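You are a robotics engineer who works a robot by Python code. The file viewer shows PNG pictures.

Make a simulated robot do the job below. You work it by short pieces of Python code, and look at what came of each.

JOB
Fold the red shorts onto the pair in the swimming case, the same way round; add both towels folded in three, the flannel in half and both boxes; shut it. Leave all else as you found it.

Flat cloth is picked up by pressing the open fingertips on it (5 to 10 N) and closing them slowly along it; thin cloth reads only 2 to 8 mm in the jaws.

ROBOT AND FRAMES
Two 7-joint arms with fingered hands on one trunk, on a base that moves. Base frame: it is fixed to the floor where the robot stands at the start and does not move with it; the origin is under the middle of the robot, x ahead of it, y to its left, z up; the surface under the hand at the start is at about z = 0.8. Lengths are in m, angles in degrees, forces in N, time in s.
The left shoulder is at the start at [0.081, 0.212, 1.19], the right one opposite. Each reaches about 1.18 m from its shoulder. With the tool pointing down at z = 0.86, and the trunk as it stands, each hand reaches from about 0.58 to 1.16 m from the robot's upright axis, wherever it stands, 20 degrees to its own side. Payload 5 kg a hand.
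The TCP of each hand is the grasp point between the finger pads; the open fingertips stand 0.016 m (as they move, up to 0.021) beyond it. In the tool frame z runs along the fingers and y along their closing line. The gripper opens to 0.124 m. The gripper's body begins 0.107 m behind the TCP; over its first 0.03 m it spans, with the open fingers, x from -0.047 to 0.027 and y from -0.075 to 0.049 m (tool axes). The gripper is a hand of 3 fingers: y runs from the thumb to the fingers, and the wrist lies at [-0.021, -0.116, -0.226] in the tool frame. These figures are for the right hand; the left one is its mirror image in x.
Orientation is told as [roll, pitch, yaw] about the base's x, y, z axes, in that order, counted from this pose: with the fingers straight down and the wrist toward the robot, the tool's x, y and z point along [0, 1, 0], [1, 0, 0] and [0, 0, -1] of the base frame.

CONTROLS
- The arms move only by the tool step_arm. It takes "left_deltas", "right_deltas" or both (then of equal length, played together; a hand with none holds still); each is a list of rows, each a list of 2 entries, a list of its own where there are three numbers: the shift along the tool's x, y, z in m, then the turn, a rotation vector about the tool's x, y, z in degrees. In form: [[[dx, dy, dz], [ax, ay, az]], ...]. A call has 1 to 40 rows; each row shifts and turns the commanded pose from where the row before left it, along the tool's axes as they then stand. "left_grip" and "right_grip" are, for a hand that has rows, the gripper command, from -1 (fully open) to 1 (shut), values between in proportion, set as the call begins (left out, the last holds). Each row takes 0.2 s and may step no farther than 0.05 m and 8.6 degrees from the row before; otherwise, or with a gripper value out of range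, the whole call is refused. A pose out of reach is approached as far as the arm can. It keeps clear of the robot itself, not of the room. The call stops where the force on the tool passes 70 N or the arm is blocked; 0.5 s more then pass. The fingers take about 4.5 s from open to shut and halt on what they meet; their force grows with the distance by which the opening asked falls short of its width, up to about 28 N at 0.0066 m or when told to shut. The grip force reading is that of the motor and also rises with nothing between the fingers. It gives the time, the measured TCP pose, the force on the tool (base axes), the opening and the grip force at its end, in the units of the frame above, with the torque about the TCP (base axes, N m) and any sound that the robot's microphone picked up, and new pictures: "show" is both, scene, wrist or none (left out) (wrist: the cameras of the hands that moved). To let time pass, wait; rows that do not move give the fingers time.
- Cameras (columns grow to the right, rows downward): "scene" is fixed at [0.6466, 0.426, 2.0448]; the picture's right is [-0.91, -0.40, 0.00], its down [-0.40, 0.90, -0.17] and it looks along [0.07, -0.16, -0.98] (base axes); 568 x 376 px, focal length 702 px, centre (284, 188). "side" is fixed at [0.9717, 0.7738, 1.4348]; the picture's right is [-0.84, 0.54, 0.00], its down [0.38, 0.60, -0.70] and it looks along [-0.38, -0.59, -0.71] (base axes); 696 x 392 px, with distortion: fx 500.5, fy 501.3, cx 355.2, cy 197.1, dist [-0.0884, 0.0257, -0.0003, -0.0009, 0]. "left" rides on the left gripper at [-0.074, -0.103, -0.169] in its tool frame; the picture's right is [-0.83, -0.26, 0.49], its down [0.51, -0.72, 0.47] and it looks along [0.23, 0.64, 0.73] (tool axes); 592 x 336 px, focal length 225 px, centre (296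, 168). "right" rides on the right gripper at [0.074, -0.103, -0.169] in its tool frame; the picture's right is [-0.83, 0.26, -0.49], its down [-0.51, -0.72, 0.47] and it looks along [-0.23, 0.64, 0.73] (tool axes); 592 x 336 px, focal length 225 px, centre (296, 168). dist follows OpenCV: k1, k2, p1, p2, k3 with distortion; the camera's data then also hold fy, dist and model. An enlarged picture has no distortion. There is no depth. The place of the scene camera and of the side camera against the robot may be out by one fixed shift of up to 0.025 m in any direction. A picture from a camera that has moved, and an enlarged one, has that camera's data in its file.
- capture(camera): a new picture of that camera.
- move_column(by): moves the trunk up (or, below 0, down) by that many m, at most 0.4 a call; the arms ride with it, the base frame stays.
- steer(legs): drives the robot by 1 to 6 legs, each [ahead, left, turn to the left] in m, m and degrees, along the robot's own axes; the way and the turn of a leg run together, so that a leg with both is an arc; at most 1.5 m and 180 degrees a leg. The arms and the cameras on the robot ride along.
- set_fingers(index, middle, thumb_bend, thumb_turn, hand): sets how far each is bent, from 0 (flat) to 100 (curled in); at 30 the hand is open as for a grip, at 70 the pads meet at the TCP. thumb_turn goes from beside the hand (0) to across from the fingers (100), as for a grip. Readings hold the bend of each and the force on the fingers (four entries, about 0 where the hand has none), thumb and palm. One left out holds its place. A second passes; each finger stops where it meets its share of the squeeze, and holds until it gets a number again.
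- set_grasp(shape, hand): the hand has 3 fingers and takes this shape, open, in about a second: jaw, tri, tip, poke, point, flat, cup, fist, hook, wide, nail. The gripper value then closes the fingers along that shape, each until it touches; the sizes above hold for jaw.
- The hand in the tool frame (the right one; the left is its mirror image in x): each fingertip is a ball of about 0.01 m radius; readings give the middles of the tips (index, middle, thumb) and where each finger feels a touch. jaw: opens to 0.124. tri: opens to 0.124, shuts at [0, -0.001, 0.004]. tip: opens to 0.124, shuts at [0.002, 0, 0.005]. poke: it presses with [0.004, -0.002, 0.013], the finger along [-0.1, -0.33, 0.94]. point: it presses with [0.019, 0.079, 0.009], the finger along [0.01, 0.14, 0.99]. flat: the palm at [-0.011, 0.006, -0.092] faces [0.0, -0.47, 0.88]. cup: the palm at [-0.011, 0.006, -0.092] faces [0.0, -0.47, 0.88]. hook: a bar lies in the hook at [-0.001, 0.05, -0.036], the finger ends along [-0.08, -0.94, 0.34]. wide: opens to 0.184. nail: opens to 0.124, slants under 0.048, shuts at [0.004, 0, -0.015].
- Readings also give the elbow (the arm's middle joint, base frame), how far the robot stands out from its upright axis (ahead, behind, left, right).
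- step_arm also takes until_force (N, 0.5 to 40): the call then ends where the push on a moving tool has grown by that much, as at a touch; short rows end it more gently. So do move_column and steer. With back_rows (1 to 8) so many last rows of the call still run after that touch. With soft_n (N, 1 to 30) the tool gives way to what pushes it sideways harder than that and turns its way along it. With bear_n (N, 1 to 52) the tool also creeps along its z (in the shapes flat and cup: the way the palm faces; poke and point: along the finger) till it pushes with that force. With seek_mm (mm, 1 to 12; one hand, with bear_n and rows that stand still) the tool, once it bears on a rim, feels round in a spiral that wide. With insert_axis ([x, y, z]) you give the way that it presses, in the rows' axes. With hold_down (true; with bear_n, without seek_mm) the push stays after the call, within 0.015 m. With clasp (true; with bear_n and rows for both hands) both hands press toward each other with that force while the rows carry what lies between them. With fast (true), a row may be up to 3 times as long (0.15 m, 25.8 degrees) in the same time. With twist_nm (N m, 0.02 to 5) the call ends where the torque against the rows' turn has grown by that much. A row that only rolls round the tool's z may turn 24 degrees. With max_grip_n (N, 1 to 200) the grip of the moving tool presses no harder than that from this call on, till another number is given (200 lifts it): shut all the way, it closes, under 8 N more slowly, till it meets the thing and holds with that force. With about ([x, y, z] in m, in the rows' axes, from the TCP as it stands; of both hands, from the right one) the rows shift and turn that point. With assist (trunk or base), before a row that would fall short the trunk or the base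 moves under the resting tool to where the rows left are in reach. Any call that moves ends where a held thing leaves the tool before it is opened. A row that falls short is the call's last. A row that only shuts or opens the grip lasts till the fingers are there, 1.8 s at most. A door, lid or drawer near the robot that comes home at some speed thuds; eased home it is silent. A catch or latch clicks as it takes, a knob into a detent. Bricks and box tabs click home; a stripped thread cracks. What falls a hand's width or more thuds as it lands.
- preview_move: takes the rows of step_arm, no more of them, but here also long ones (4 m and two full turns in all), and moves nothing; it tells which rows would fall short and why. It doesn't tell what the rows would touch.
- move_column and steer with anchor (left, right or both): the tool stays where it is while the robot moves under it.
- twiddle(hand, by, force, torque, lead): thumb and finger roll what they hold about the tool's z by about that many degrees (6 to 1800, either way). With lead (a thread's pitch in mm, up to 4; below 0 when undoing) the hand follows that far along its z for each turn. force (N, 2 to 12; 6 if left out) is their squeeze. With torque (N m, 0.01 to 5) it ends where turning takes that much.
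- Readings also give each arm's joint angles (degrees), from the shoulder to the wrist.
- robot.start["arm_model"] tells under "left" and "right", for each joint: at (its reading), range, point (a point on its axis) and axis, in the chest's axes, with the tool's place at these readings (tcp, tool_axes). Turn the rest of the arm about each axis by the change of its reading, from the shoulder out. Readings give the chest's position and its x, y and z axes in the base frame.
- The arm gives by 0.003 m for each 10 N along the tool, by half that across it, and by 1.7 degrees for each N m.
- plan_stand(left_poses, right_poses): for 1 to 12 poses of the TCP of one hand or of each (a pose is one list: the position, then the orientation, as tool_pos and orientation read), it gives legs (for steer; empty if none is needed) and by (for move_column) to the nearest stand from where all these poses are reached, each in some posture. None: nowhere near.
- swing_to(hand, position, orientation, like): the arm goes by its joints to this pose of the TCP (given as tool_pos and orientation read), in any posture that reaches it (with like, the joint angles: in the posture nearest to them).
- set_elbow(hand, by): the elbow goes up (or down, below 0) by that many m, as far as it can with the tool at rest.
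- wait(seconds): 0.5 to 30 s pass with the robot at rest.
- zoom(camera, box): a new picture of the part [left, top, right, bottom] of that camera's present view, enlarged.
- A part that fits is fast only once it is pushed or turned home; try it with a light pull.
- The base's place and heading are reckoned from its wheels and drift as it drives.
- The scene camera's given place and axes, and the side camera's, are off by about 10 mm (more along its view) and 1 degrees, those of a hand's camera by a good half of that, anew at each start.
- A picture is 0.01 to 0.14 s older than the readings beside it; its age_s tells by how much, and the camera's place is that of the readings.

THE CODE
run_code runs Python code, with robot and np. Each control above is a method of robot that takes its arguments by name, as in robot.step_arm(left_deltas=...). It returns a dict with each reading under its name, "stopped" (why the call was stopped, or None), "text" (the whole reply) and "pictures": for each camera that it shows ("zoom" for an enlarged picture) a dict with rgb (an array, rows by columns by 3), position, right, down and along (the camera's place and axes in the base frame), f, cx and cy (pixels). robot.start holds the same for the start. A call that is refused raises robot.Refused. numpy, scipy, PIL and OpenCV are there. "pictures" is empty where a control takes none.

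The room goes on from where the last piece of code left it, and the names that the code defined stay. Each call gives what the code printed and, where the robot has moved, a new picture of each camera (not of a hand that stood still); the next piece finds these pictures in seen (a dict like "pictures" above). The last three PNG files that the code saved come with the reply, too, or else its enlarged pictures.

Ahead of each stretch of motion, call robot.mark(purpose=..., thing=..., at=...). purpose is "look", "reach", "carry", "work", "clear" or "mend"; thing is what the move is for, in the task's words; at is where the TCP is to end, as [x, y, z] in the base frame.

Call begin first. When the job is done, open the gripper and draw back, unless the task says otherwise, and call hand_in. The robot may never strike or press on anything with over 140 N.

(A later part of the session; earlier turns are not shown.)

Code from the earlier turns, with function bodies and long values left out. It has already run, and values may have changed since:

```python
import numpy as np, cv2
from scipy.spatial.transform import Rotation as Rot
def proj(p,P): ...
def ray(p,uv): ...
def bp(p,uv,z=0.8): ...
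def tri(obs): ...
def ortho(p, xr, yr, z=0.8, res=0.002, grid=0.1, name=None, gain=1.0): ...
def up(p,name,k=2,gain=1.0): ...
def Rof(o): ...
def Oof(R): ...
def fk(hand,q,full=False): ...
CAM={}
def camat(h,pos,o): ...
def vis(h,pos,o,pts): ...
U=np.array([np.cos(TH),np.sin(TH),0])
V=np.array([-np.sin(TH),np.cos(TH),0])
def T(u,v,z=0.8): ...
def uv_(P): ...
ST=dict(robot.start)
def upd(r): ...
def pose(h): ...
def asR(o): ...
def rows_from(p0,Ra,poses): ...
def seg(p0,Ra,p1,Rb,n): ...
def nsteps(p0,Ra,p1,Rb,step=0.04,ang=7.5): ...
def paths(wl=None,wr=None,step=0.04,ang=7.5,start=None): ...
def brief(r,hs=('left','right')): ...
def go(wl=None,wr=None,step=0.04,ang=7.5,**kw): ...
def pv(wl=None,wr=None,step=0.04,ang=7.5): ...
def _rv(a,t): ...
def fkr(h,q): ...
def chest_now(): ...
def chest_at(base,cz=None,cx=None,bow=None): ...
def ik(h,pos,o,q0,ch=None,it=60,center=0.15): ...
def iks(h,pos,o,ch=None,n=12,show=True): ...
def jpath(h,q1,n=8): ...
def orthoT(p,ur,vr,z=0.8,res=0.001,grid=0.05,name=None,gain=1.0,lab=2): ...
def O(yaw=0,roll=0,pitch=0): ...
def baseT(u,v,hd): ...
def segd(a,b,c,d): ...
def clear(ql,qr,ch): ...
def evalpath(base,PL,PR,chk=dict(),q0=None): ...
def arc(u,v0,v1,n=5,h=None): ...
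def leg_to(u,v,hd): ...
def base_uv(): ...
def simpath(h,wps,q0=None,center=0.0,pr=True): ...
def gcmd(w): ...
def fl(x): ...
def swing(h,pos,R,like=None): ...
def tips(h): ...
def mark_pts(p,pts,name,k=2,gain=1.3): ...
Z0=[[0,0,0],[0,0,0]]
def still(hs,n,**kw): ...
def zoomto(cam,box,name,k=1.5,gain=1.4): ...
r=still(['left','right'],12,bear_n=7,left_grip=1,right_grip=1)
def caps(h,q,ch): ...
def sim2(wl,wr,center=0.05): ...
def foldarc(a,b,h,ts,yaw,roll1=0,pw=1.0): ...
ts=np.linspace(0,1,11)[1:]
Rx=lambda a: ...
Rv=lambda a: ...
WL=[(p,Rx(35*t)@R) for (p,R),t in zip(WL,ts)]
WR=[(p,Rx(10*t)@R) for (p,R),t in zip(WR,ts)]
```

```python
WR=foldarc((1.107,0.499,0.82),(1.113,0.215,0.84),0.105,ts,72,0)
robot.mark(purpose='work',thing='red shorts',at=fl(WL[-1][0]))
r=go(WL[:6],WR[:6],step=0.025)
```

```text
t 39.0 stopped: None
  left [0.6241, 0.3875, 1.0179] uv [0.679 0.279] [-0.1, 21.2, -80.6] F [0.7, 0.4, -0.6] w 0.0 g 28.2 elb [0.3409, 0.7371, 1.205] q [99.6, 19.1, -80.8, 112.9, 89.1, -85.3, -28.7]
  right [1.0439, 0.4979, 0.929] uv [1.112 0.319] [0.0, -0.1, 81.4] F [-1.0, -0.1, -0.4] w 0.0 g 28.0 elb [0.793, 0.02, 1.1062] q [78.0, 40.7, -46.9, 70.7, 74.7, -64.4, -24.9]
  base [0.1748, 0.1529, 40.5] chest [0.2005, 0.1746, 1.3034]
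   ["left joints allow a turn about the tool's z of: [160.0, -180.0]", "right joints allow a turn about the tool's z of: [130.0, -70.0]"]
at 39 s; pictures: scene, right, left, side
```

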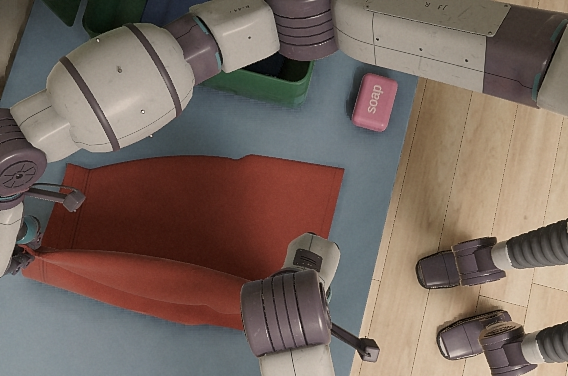

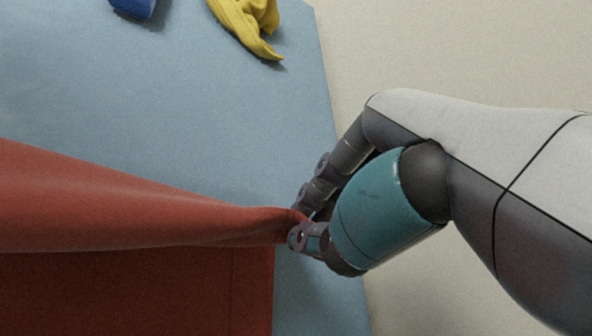

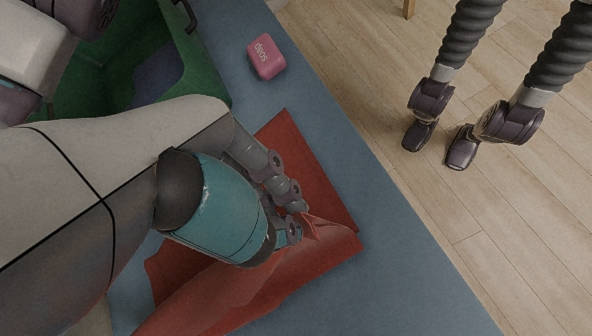

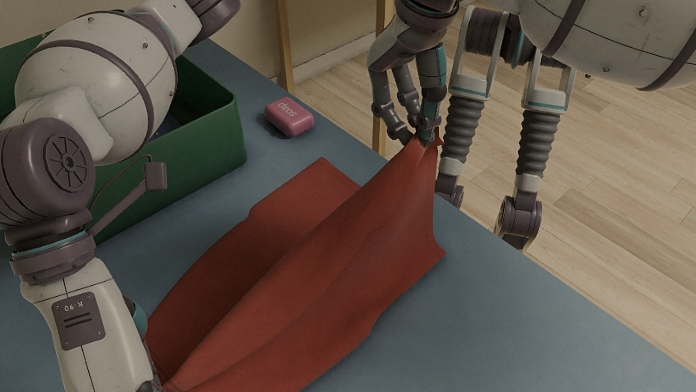

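```python
zoomto('side',[130,110,480,392],'a.png',1.6,1.7); zoomto('scene',[0,140,360,376],'b.png',1.8,1.5); zoomto('left',[120,150,400,336],'c.png',1.8,1.7)
s=seen['scene']
print('hemR',uv_(bp(s,(344,169),0.803)),'waistR',uv_(bp(s,(68,164),0.803)))
print('L hemR',uv_(bp(seen['left'],(285,107.5),0.803)),uv_(bp(seen['left'],(361,232),0.803)))
```

```text
hemR [0.66561926 0.04158746] waistR [1.15118996 0.1562718 ]
L hemR [0.670697   0.03267662] [0.6569604  0.32487934]
at 40 s; pictures: a.png, b.png, c.png
```

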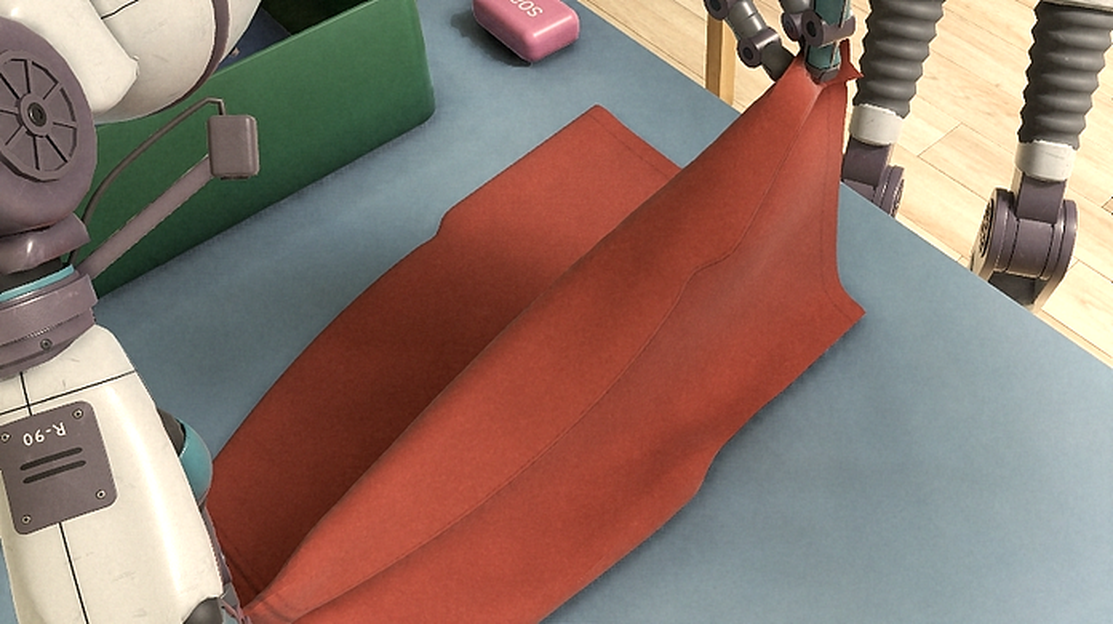

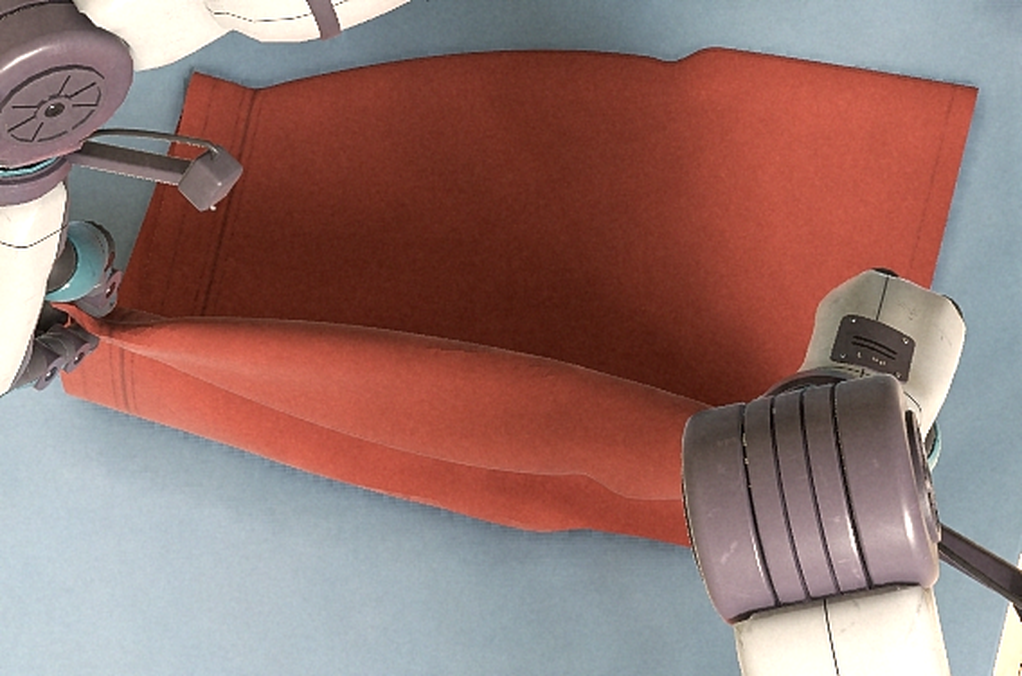

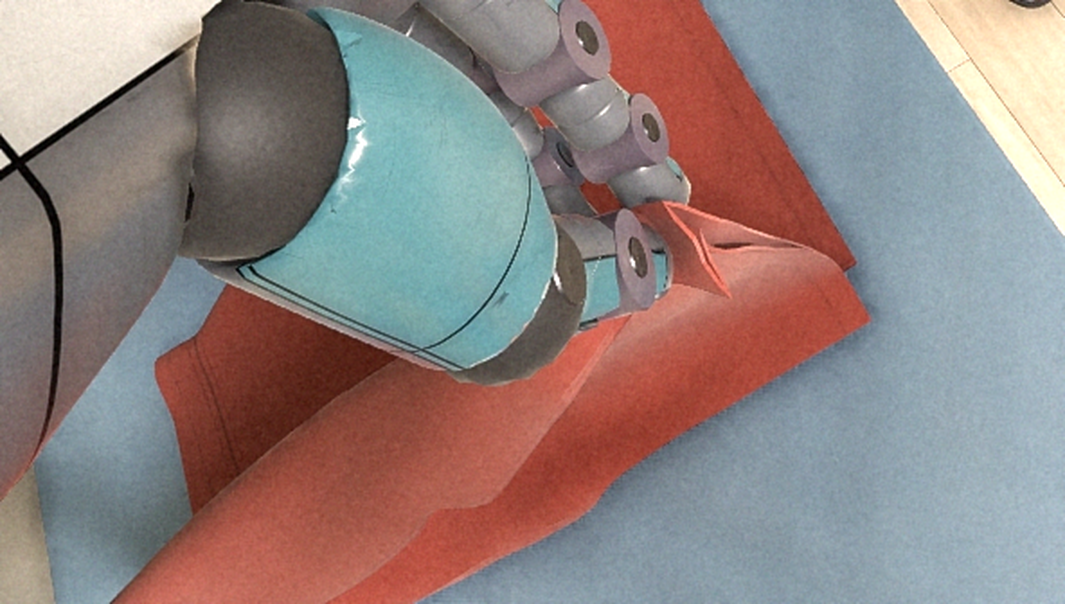

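```python
WL2=foldarc((0.674,0.615,0.818),(0.686,0.085,0.832),0.2,ts,-90,0); WL2=[(p,Rx(35*t)@R) for (p,R),t in zip(WL2,ts)]
WR2=foldarc((1.107,0.499,0.82),(1.113,0.21,0.835),0.105,ts,72,0)
r=go(WL2[6:],WR2[6:],step=0.025)
zoomto('side',[130,110,480,392],'a.png',1.6,1.7); zoomto('scene',[0,120,380,376],'b.png',1.8,1.5);
```

```text
t 42.7 stopped: None
  left [0.6614, 0.1982, 0.8321] uv [0.685 0.086] [-0.3, 35.1, -80.7] F [1.2, 0.7, 0.0] w 0.0 g 28.2 elb [0.454, 0.542, 1.0721] q [83.4, -7.6, -92.7, 95.3, 63.0, -92.0, -18.6]
  right [1.0622, 0.3906, 0.835] uv [1.112 0.21 ] [-0.1, -0.1, 81.5] F [-1.0, 0.0, 0.0] w 0.0 g 28.4 elb [0.7719, -0.059, 1.079] q [67.9, 47.9, -44.5, 71.1, 80.9, -57.9, -34.9]
  base [0.1748, 0.153, 40.5] chest [0.2003, 0.1754, 1.3031]
   ["left joints allow a turn about the tool's z of: [70.0, -100.0]", "right joints allow a turn about the tool's z of: [120.0, -70.0]"]
at 43 s; pictures: scene, right, left, side, a.png, b.png
```

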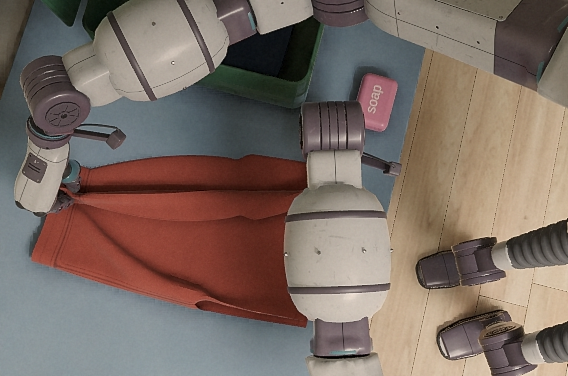

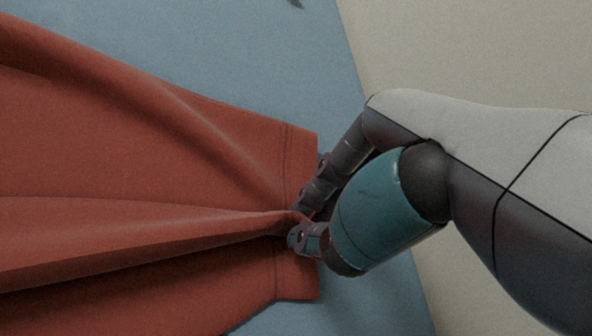

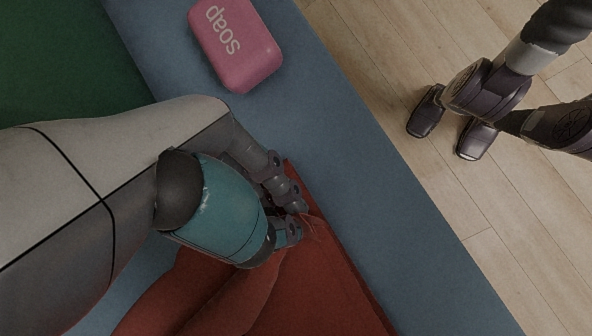

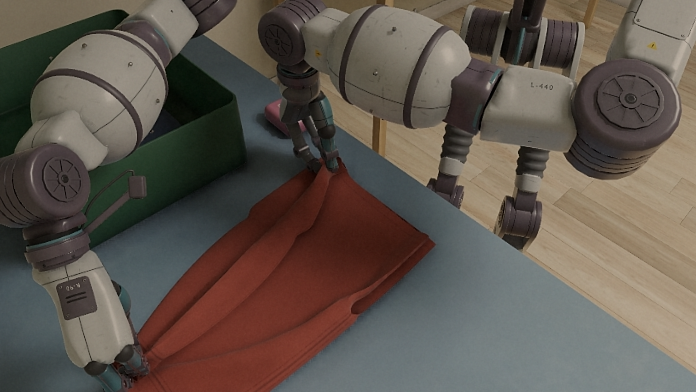

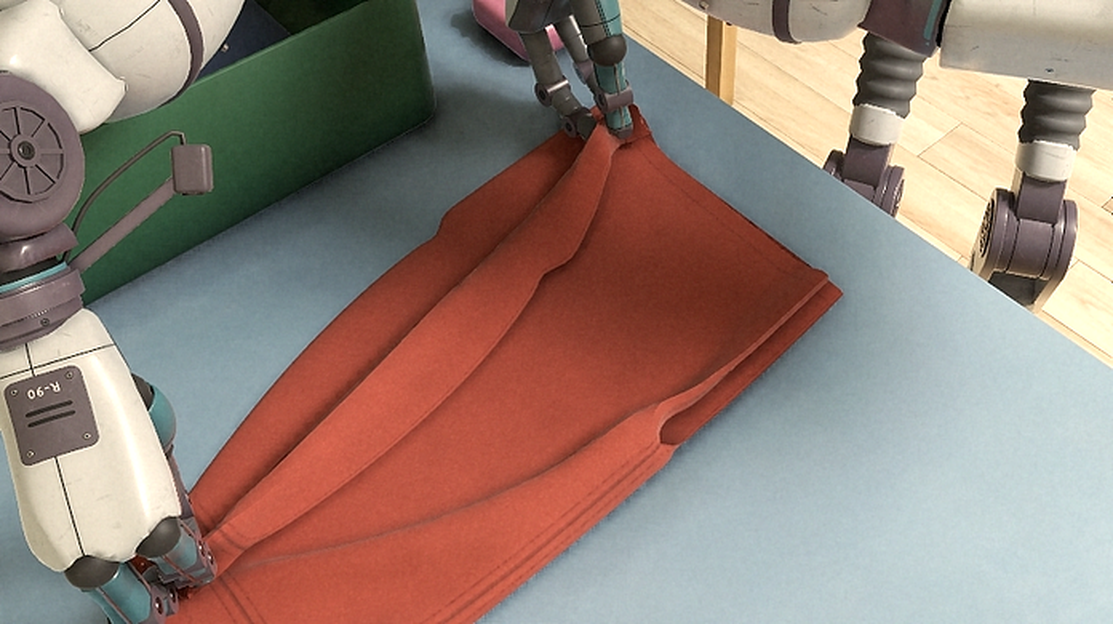

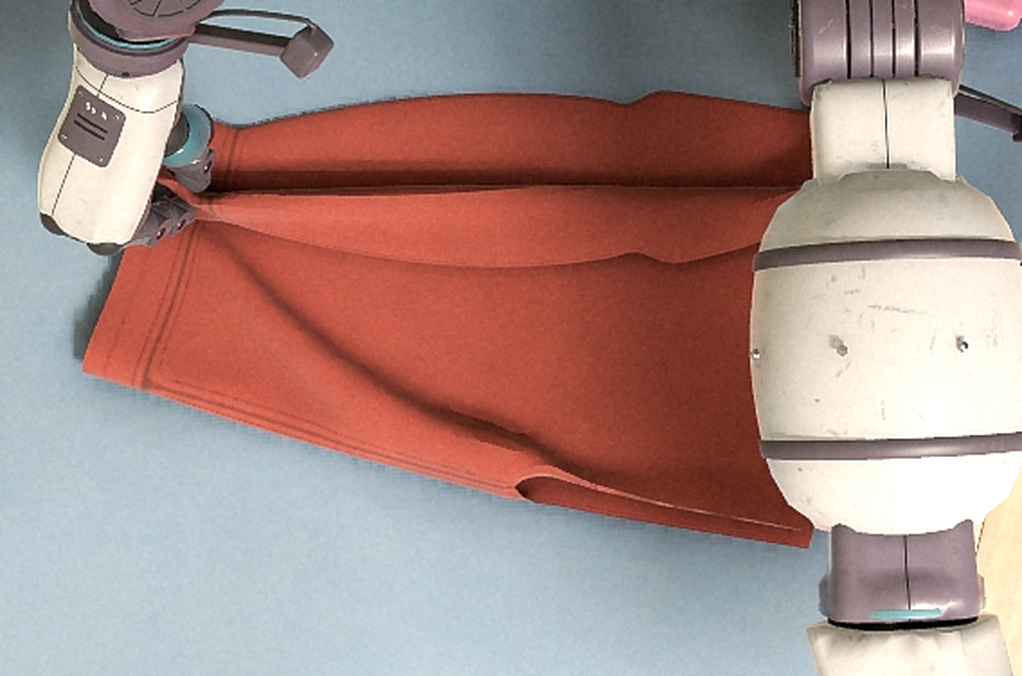

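```python
robot.mark(purpose='clear',thing='red shorts',at=fl(T(0.686,0.09,0.92)))
pl,Rl=pose('left'); pr,Rr=pose('right')
a=paths([(pl+V*0.006,None)],[(pr+V*0.006,None)],step=0.001)
r=upd(robot.step_arm(**a,left_grip=gcmd(0.045),right_grip=gcmd(0.045))); brief(r)
r=go([(T(0.686,0.092,0.91),Rx(20)@O(-90))],[(T(1.113,0.216,0.91),None)],step=0.02)
zoomto('side',[130,110,480,392],'a.png',1.6,1.7); zoomto('scene',[0,120,380,376],'b.png',1.8,1.5);
```

```text
t 44.7 stopped: None
  left [0.6604, 0.2024, 0.8324] uv [0.685 0.091] [-0.3, 34.9, -80.7] F [0.0, -0.8, 3.3] w 0.0455 g 0.1 elb [0.4509, 0.547, 1.0711] q [83.4, -6.9, -92.6, 95.8, 63.0, -91.8, -18.7]
  right [1.0622, 0.3974, 0.835] uv [1.113 0.217] [-0.1, -0.1, 81.4] F [0.0, -0.1, 0.1] w 0.0449 g 0.1 elb [0.773, -0.0529, 1.0779] q [68.3, 47.2, -44.7, 70.7, 80.3, -58.0, -34.6]
  base [0.1749, 0.1529, 40.5] chest [0.2007, 0.175, 1.303]
   ["left joints allow a turn about the tool's z of: [70.0, -100.0]", "right joints allow a turn about the tool's z of: [120.0, -70.0]"]
t 46.6 stopped: None
  left [0.6609, 0.2055, 0.9095] uv [0.686 0.094] [0.0, 20.3, -80.7] F [-0.1, 0.1, -0.2] w 0.0455 g 0.1 elb [0.431, 0.601, 1.0949] q [86.4, -0.3, -84.9, 103.8, 72.1, -84.9, -20.4]
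  right [1.0616, 0.3978, 0.9095] uv [1.113 0.217] [-0.1, -0.1, 81.4] F [0.2, 0.1, 0.0] w 0.0449 g 0.0 elb [0.7839, -0.061, 1.104] q [71.8, 49.4, -43.5, 75.2, 80.1, -63.2, -30.2]
  base [0.1748, 0.1529, 40.5] chest [0.2008, 0.1749, 1.3031]
   ["left joints allow a turn about the tool's z of: [100.0, -90.0]", "right joints allow a turn about the tool's z of: [210.0, -80.0]"]
at 47 s; pictures: scene, right, left, side, a.png, b.png
```

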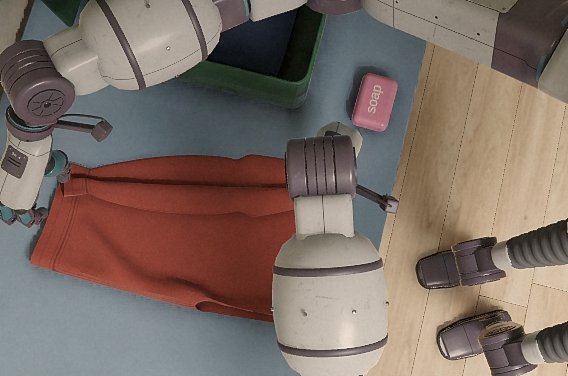

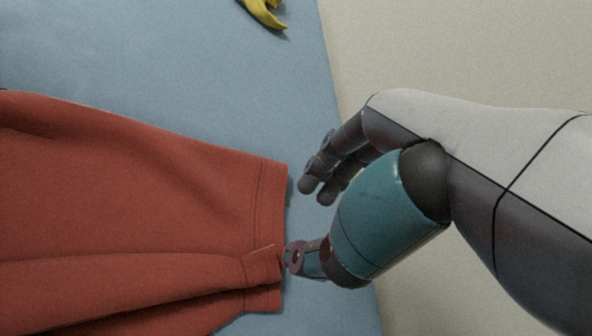

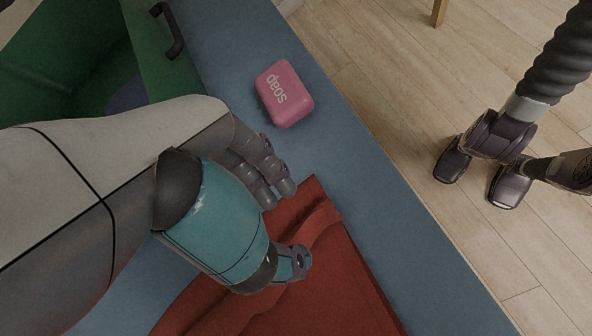

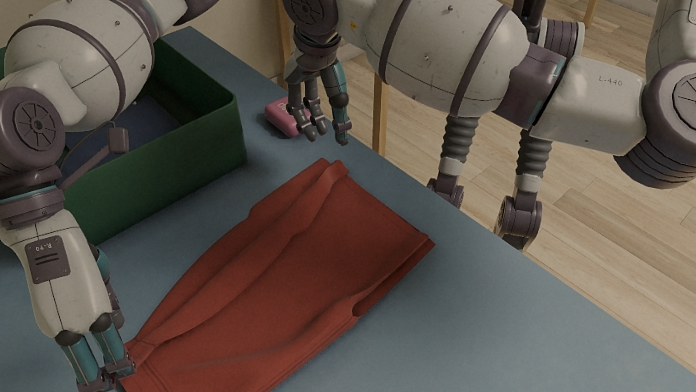

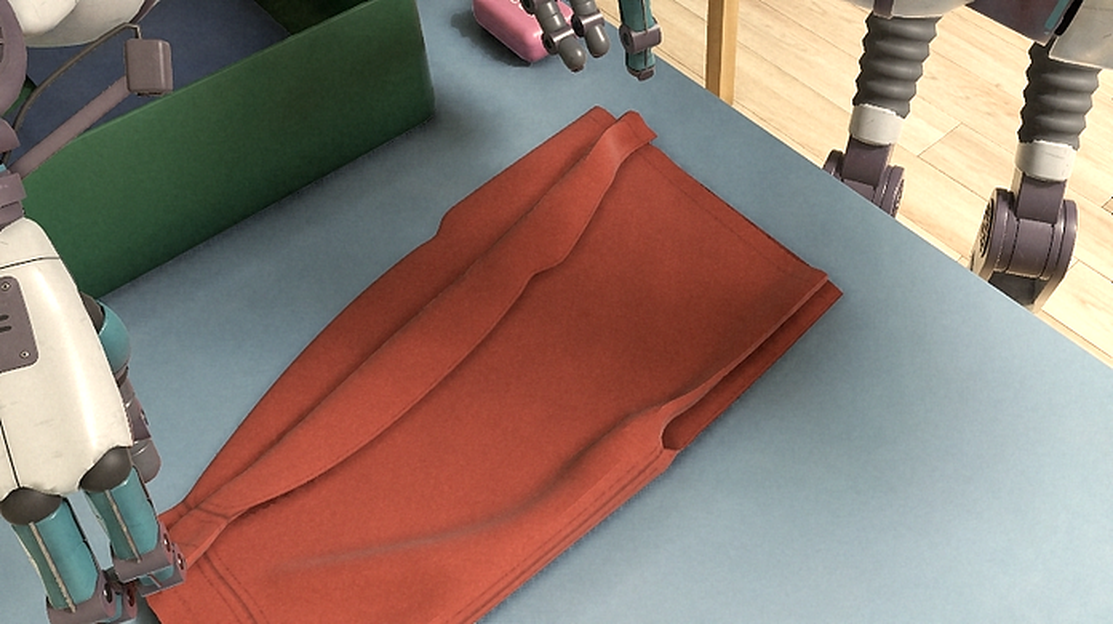

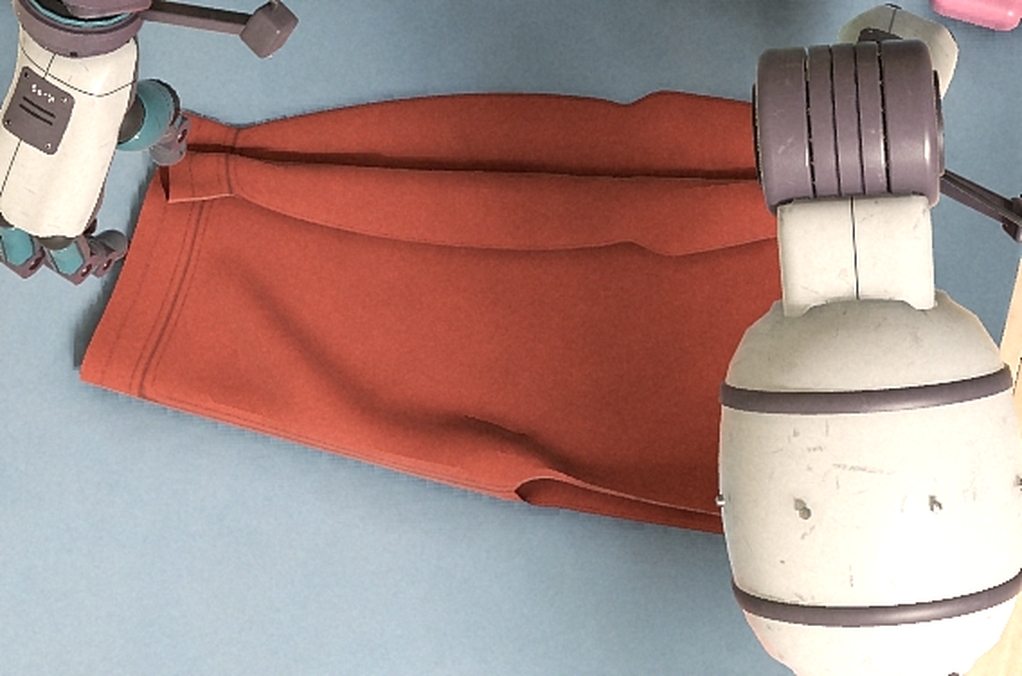

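```python
S4={k:robot.capture(camera=k)['pictures'][k] for k in ['scene','side','left','right']}
zoomto('left',[230,150,400,290],'a.png',1.8,1.9)
orthoT(S4['scene'],(0.62,1.2),(-0.05,0.45),z=0.815,res=0.0007,name='b.png',gain=1.5);
orthoT(S4['side'],(0.62,1.2),(-0.05,0.45),z=0.815,res=0.0007,name='c.png',gain=1.8);
```

```text
at 47 s; pictures: a.png, b.png, c.png
```

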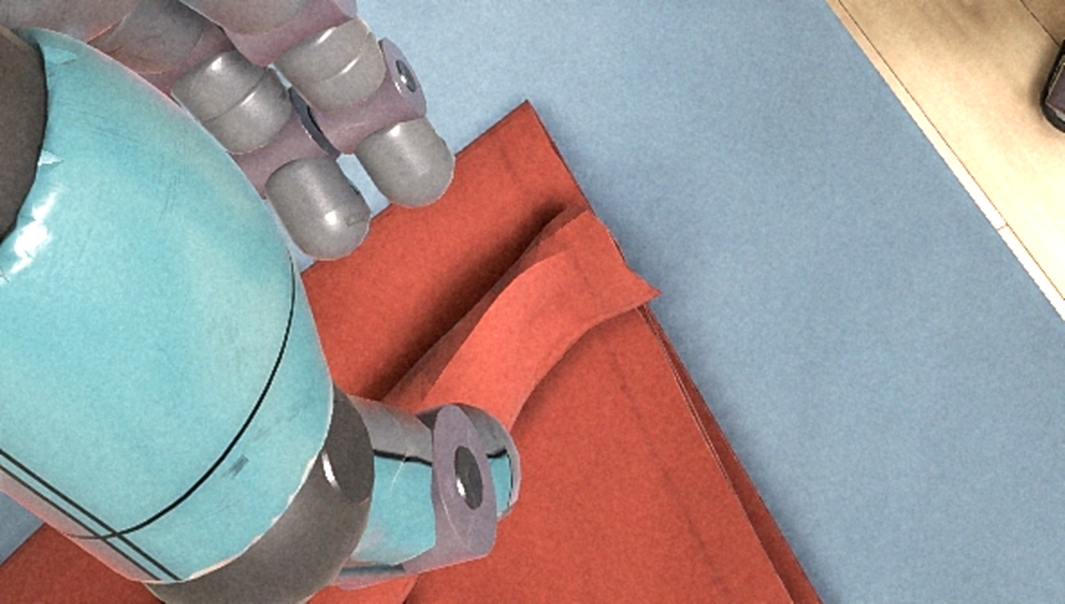

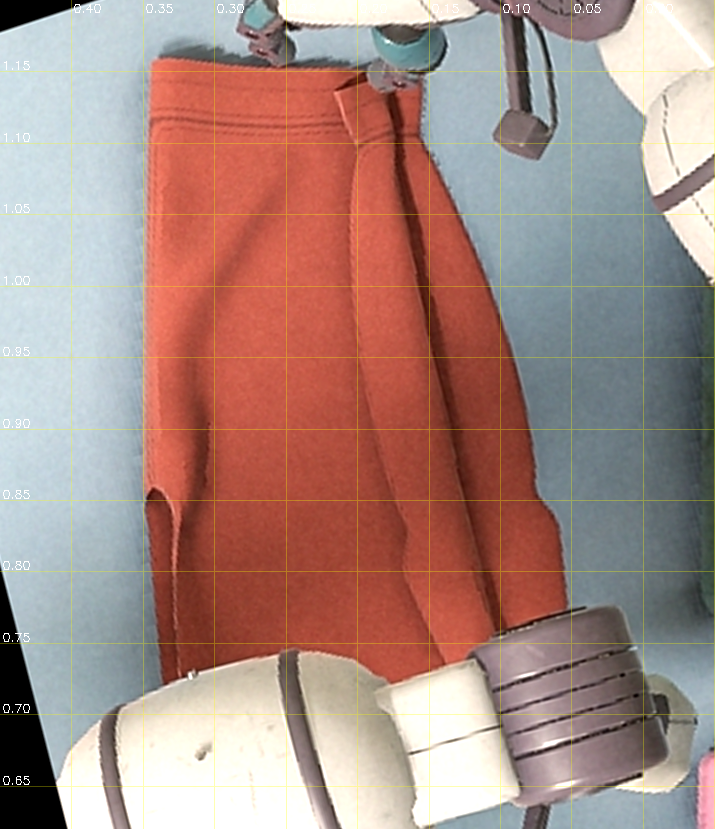

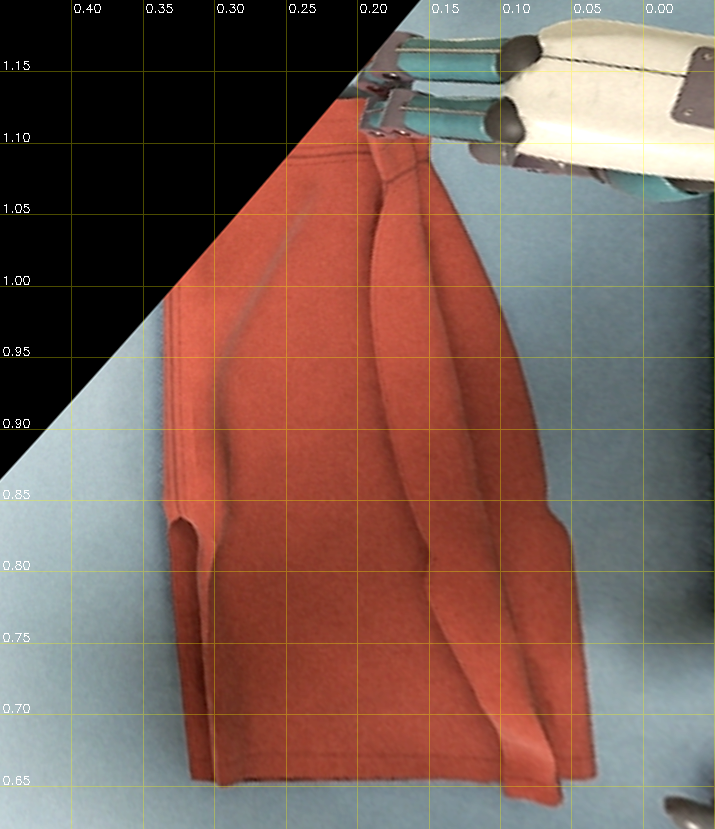

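```python
wl=[(T(0.78,0.18,0.87),Rx(5)@O(-90)),(T(0.785,0.178,0.8245),O(-90)),(T(0.775,0.12,0.8245),O(-90))]
wr=[(T(1.01,0.225,0.87),O(72)),(T(1.005,0.222,0.8265),O(72)),(T(0.995,0.164,0.8265),O(72))]
sim2(wl,wr); pv(wl,wr)
robot.mark(purpose='mend',thing='red shorts',at=fl(wl[-1][0]))
r=go(wl,wr,step=[0.02,0.012,0.008],left_grip=gcmd(0.008),right_grip=gcmd(0.008))
zoomto('side',[130,110,480,392],'a.png',1.6,1.7);
```

```text
L [ 83.   8. -78.  91.  83. -73. -45.] e0.000 m31 [0.48 0.58] 1.07 | R [ 62.  55. -45.  93.  75. -57. -17.] e0.000 m51 [ 0.73 -0.25] 1.09 clr 0.064
L [ 79.   9. -78.  87.  85. -69. -52.] e0.000 m32 [0.46 0.57] 1.04 | R [ 60.  54. -45.  91.  74. -54. -19.] e0.000 m53 [ 0.72 -0.25] 1.08 clr 0.063
L [ 78.   5. -80.  88.  82. -68. -47.] e0.000 m28 [0.48 0.54] 1.03 | R [ 55.  61. -44.  95.  78. -51. -22.] e0.000 m49 [ 0.7  -0.29] 1.1 clr 0.063
8 rows: every row is in reach
left fingertips at the last pose, as now bent (base frame): [[0.741, 0.213, 0.819], [0.765, 0.217, 0.819], [0.739, 0.28, 0.82]]
right fingertips at the last pose, as now bent (base frame): [[0.951, 0.358, 0.822], [0.975, 0.355, 0.822], [0.949, 0.292, 0.823]]
t 50.9 stopped: None
  left [0.7452, 0.2462, 0.8241] uv [0.776 0.12 ] [0.0, -0.1, -80.2] F [0.1, 0.5, -0.1] w 0.0066 g 0.0 elb [0.3761, 0.6051, 1.0231] q [76.1, 4.3, -77.7, 87.7, 80.2, -69.6, -46.8]
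  right [0.9542, 0.3254, 0.8269] uv [0.995 0.163] [0.0, 0.1, 81.5] F [0.3, -0.1, 0.3] w 0.0083 g 0.1 elb [0.7421, -0.1749, 1.1001] q [55.7, 61.0, -44.4, 94.6, 78.7, -50.7, -21.7]
  base [0.1748, 0.1529, 40.5] chest [0.2008, 0.1749, 1.3033]
   ["left joints allow a turn about the tool's z of: [60.0, -140.0]", "right joints allow a turn about the tool's z of: [90.0, -160.0]"]
at 51 s; pictures: scene, right, left, side, a.png
```

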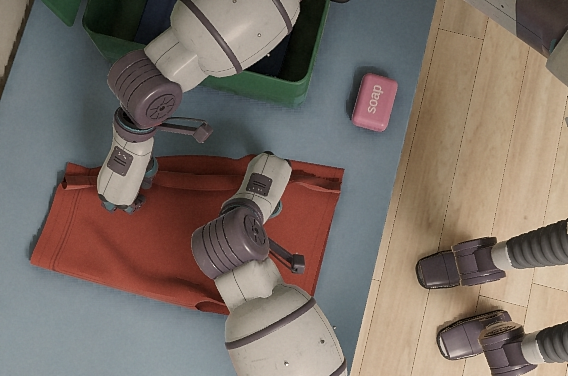

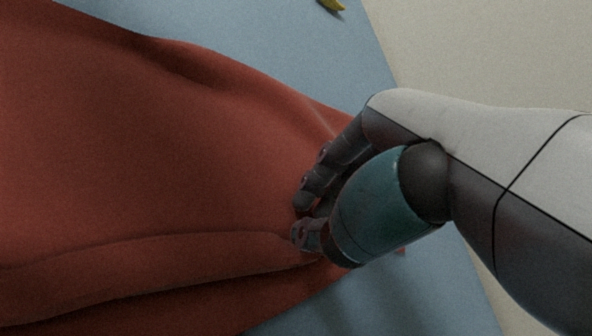

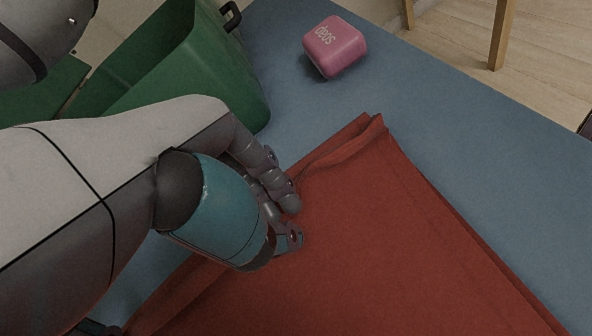

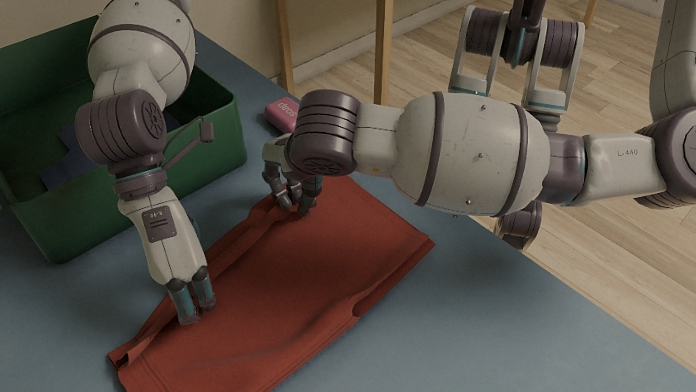

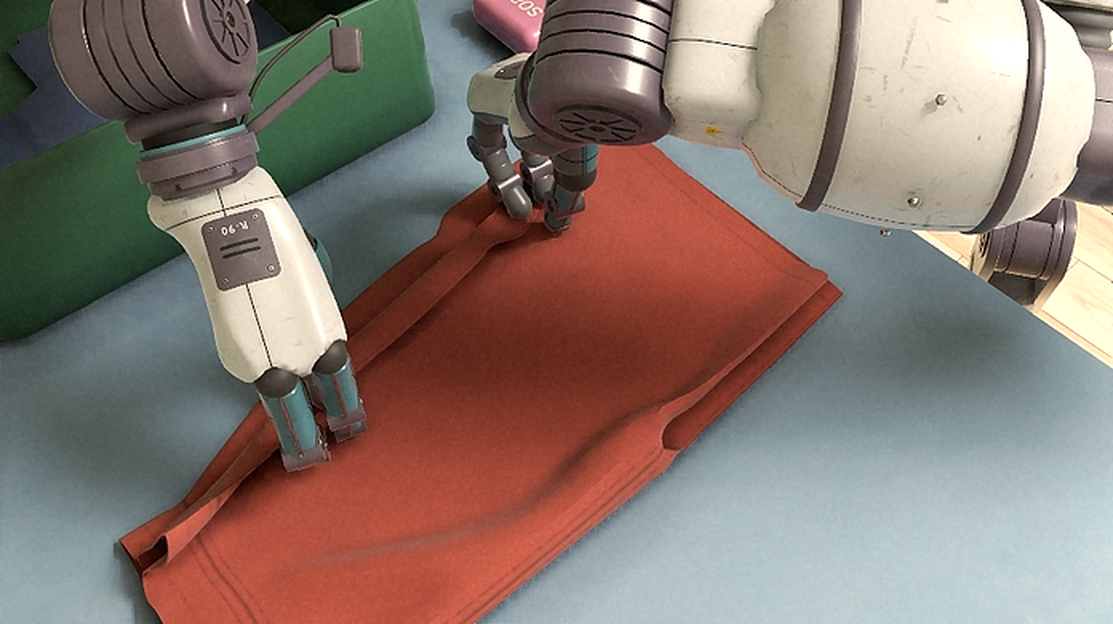

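```python
wl=[(T(0.766,0.04,0.8245),O(-90)),(T(0.764,0.025,0.85),O(-90))]
wr=[(T(0.985,0.08,0.8265),O(72)),(T(0.983,0.068,0.855),O(72))]
sim2(wl,wr)
r=go(wl,wr,step=[0.009,0.012])
zoomto('side',[80,110,480,392],'a.png',1.6,1.7);
```

```text
L [ 76.  -2. -81.  86.  77. -68. -41.] e0.000 m21 [0.49 0.49] 1.02 | R [ 49.  70. -42.  97.  88. -46. -29.] e0.000 m47 [ 0.67 -0.35] 1.14 clr 0.065
L [ 77.  -3. -80.  88.  77. -69. -38.] e0.000 m20 [0.5  0.48] 1.03 | R [ 49.  73. -40.  99.  90. -47. -29.] e0.000 m45 [ 0.67 -0.37] 1.16 clr 0.064
t 54.7 stopped: None
  left [0.7486, 0.1513, 0.8496] uv [0.763 0.026] [-0.1, -0.1, -80.7] F [0.1, 0.0, -0.1] w 0.0073 g 0.1 elb [0.4311, 0.5748, 1.0651] q [82.5, -2.7, -86.1, 87.7, 82.2, -62.9, -37.5]
  right [0.9581, 0.2304, 0.8544] uv [0.983 0.069] [0.0, 0.2, 81.6] F [0.2, 0.7, 0.1] w 0.0083 g 0.1 elb [0.7209, -0.2501, 1.1619] q [48.7, 72.7, -40.3, 99.2, 89.4, -47.0, -28.4]
  base [0.1749, 0.1529, 40.5] chest [0.2011, 0.1754, 1.3029]
   ["left joints allow a turn about the tool's z of: [60.0, -130.0]", "right joints allow a turn about the tool's z of: [110.0, -160.0]"]
at 55 s; pictures: scene, right, left, side, a.png
```

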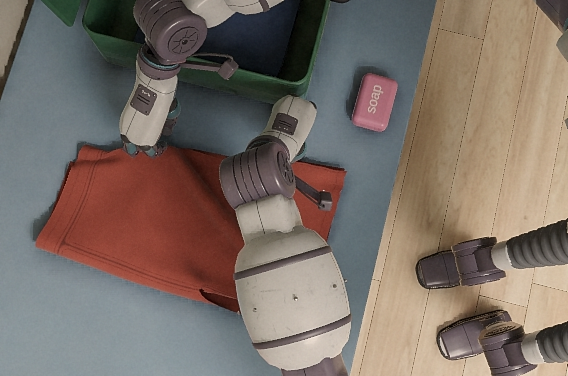

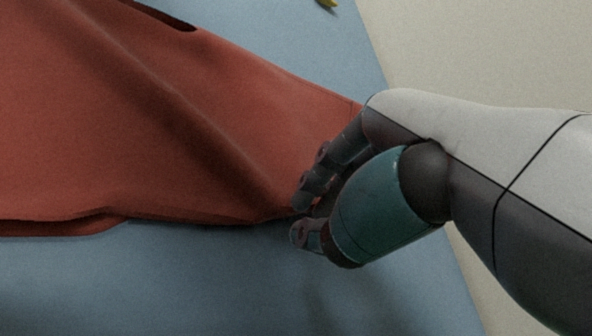

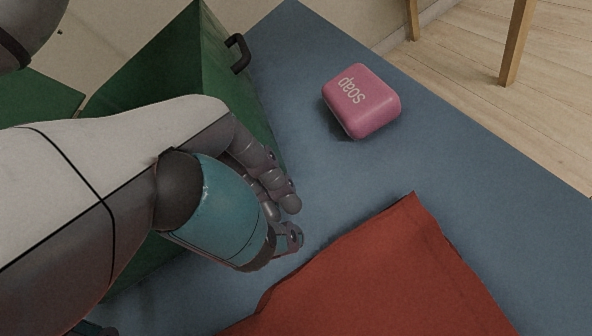

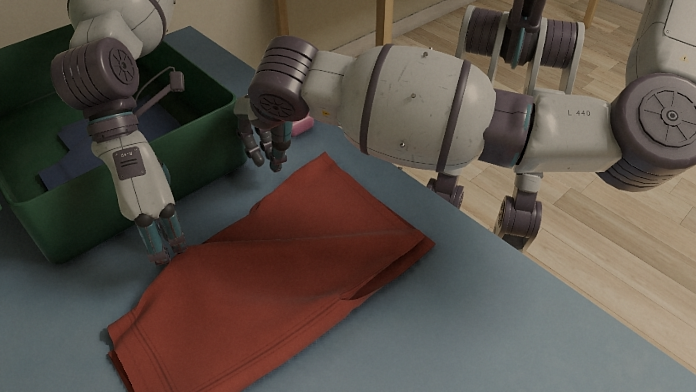

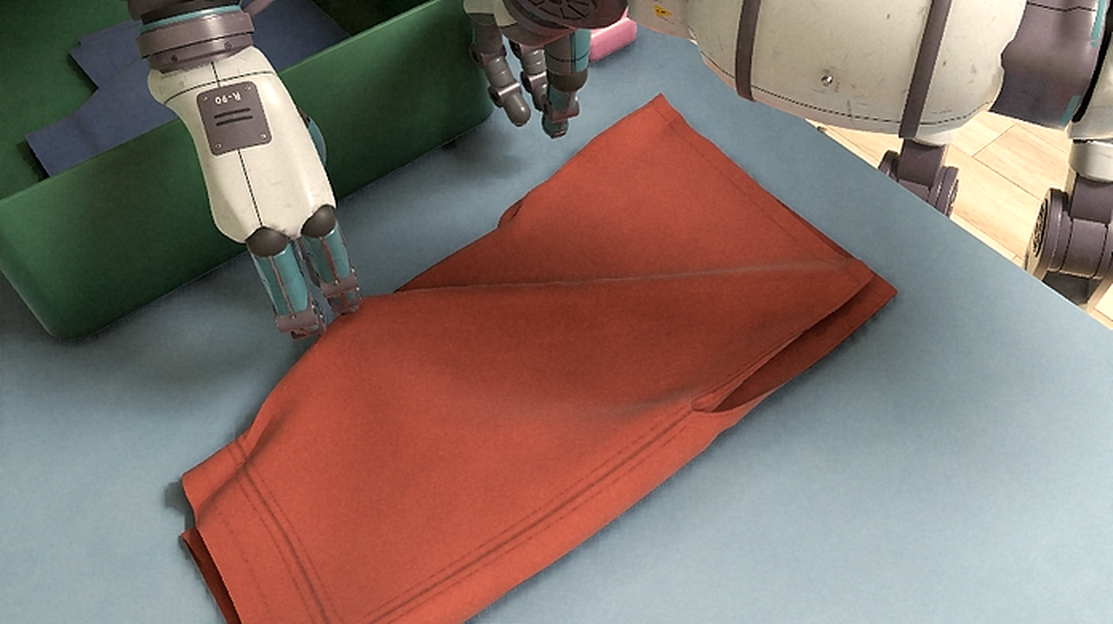

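```python
zoomto('right',[220,150,380,290],'a.png',1.8,2.0); zoomto('side',[90,200,260,392],'b.png',1.6,2.0); zoomto('scene',[20,110,240,300],'c.png',1.8,1.5)
print(ST['right_fingertips'],ST['right_finger forces'])
```

```text
[[0.0092, 0.013, 0.0046], [-0.0161, 0.0142, 0.0049], [0.0007, -0.015, 0.0031]] [0.0, 0.1, 0.0, 0.0, 0.0, 0.0]
at 55 s; pictures: a.png, b.png, c.png
```

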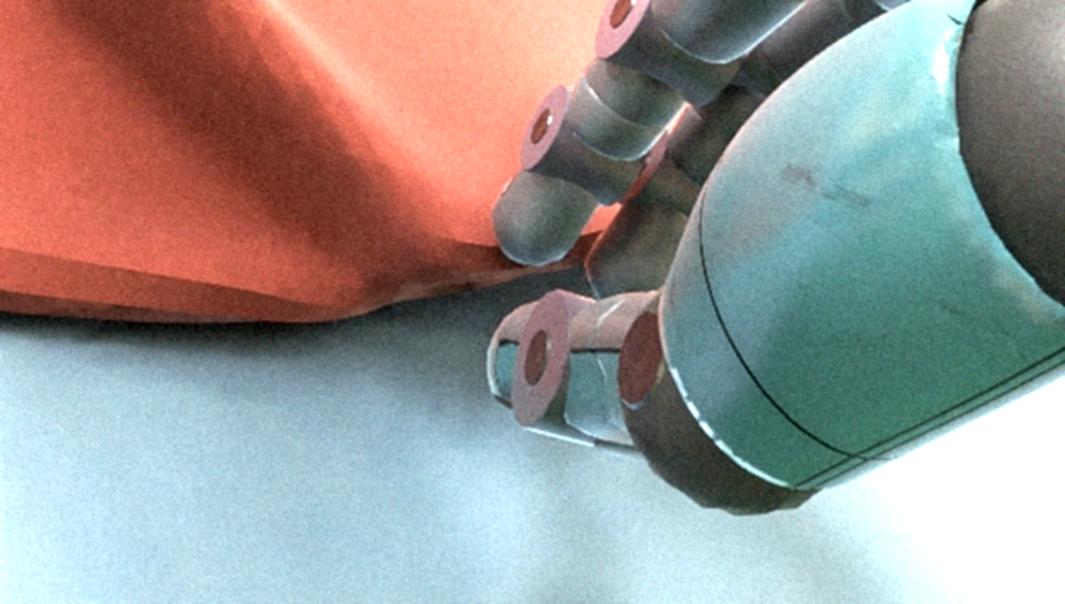

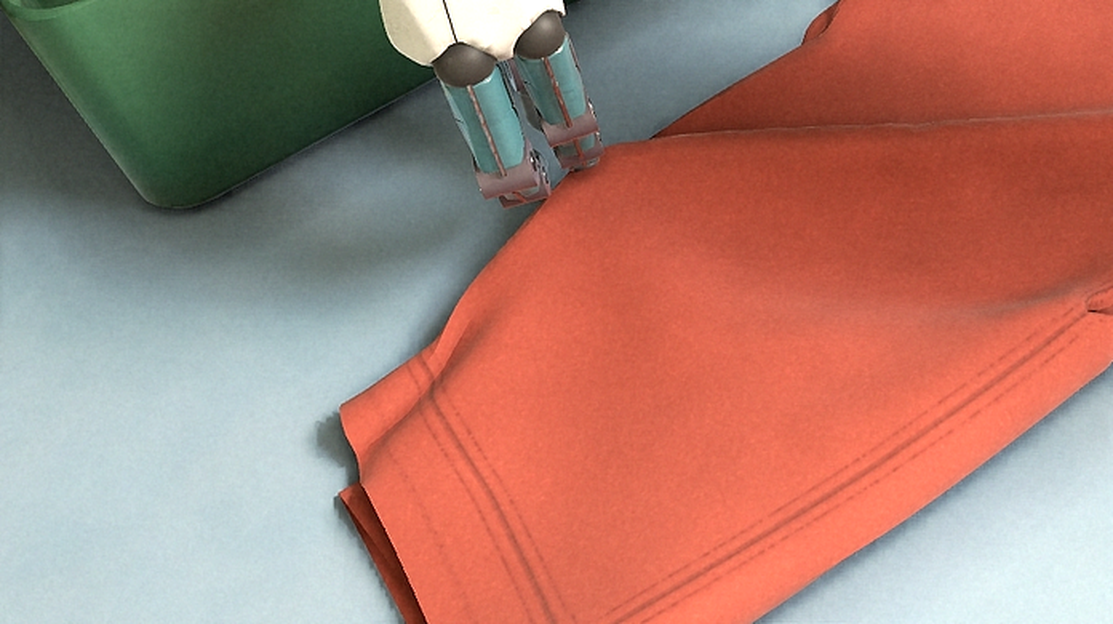

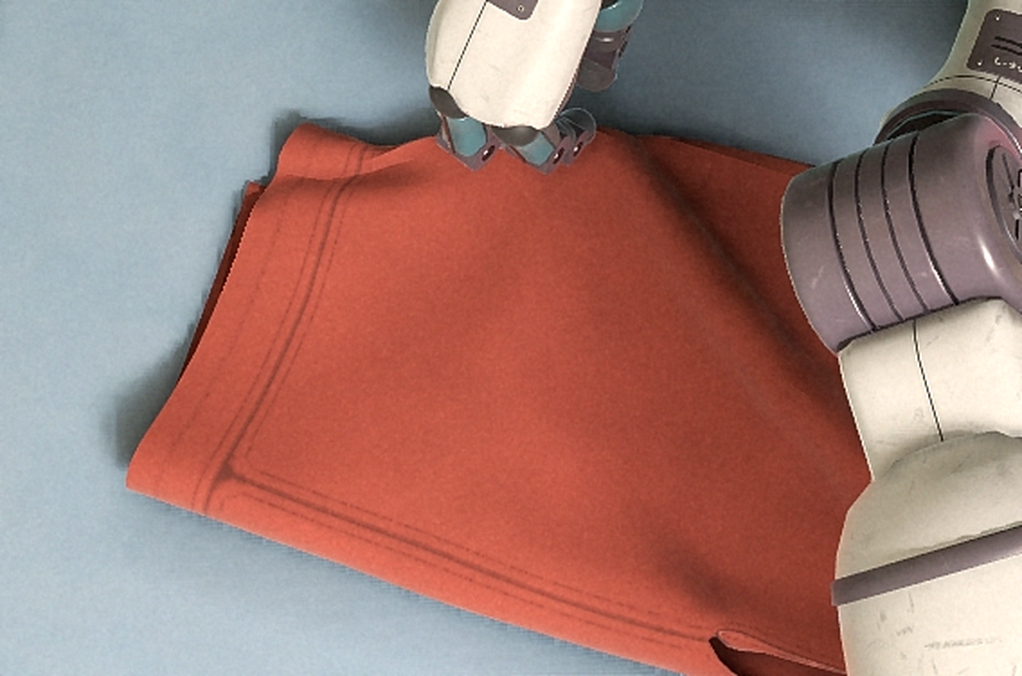

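```python
robot.mark(purpose='mend',thing='red shorts',at=fl(T(0.988,0.11,0.845)))
r=go(None,[(T(0.988,0.11,0.845),O(72))],step=0.01)
zoomto('right',[220,150,380,290],'a.png',1.8,2.0); zoomto('side',[90,200,260,392],'b.png',1.6,2.0); zoomto('scene',[20,110,240,300],'c.png',1.8,1.5);
```

```text
t 56.4 stopped: None
  right [0.9564, 0.2704, 0.8458] uv [0.988 0.109] [-0.1, -0.4, 81.5] F [0.1, 0.2, 0.2] w 0.0092 g 0.0 elb [0.73, -0.2221, 1.1328] q [51.3, 67.8, -41.2, 97.9, 84.6, -48.6, -25.2]
  base [0.1749, 0.1529, 40.5] chest [0.2011, 0.1751, 1.3029]
   ["right joints allow a turn about the tool's z of: [70.0, -160.0]"]
at 56 s; pictures: scene, right, side, a.png, b.png, c.png
```

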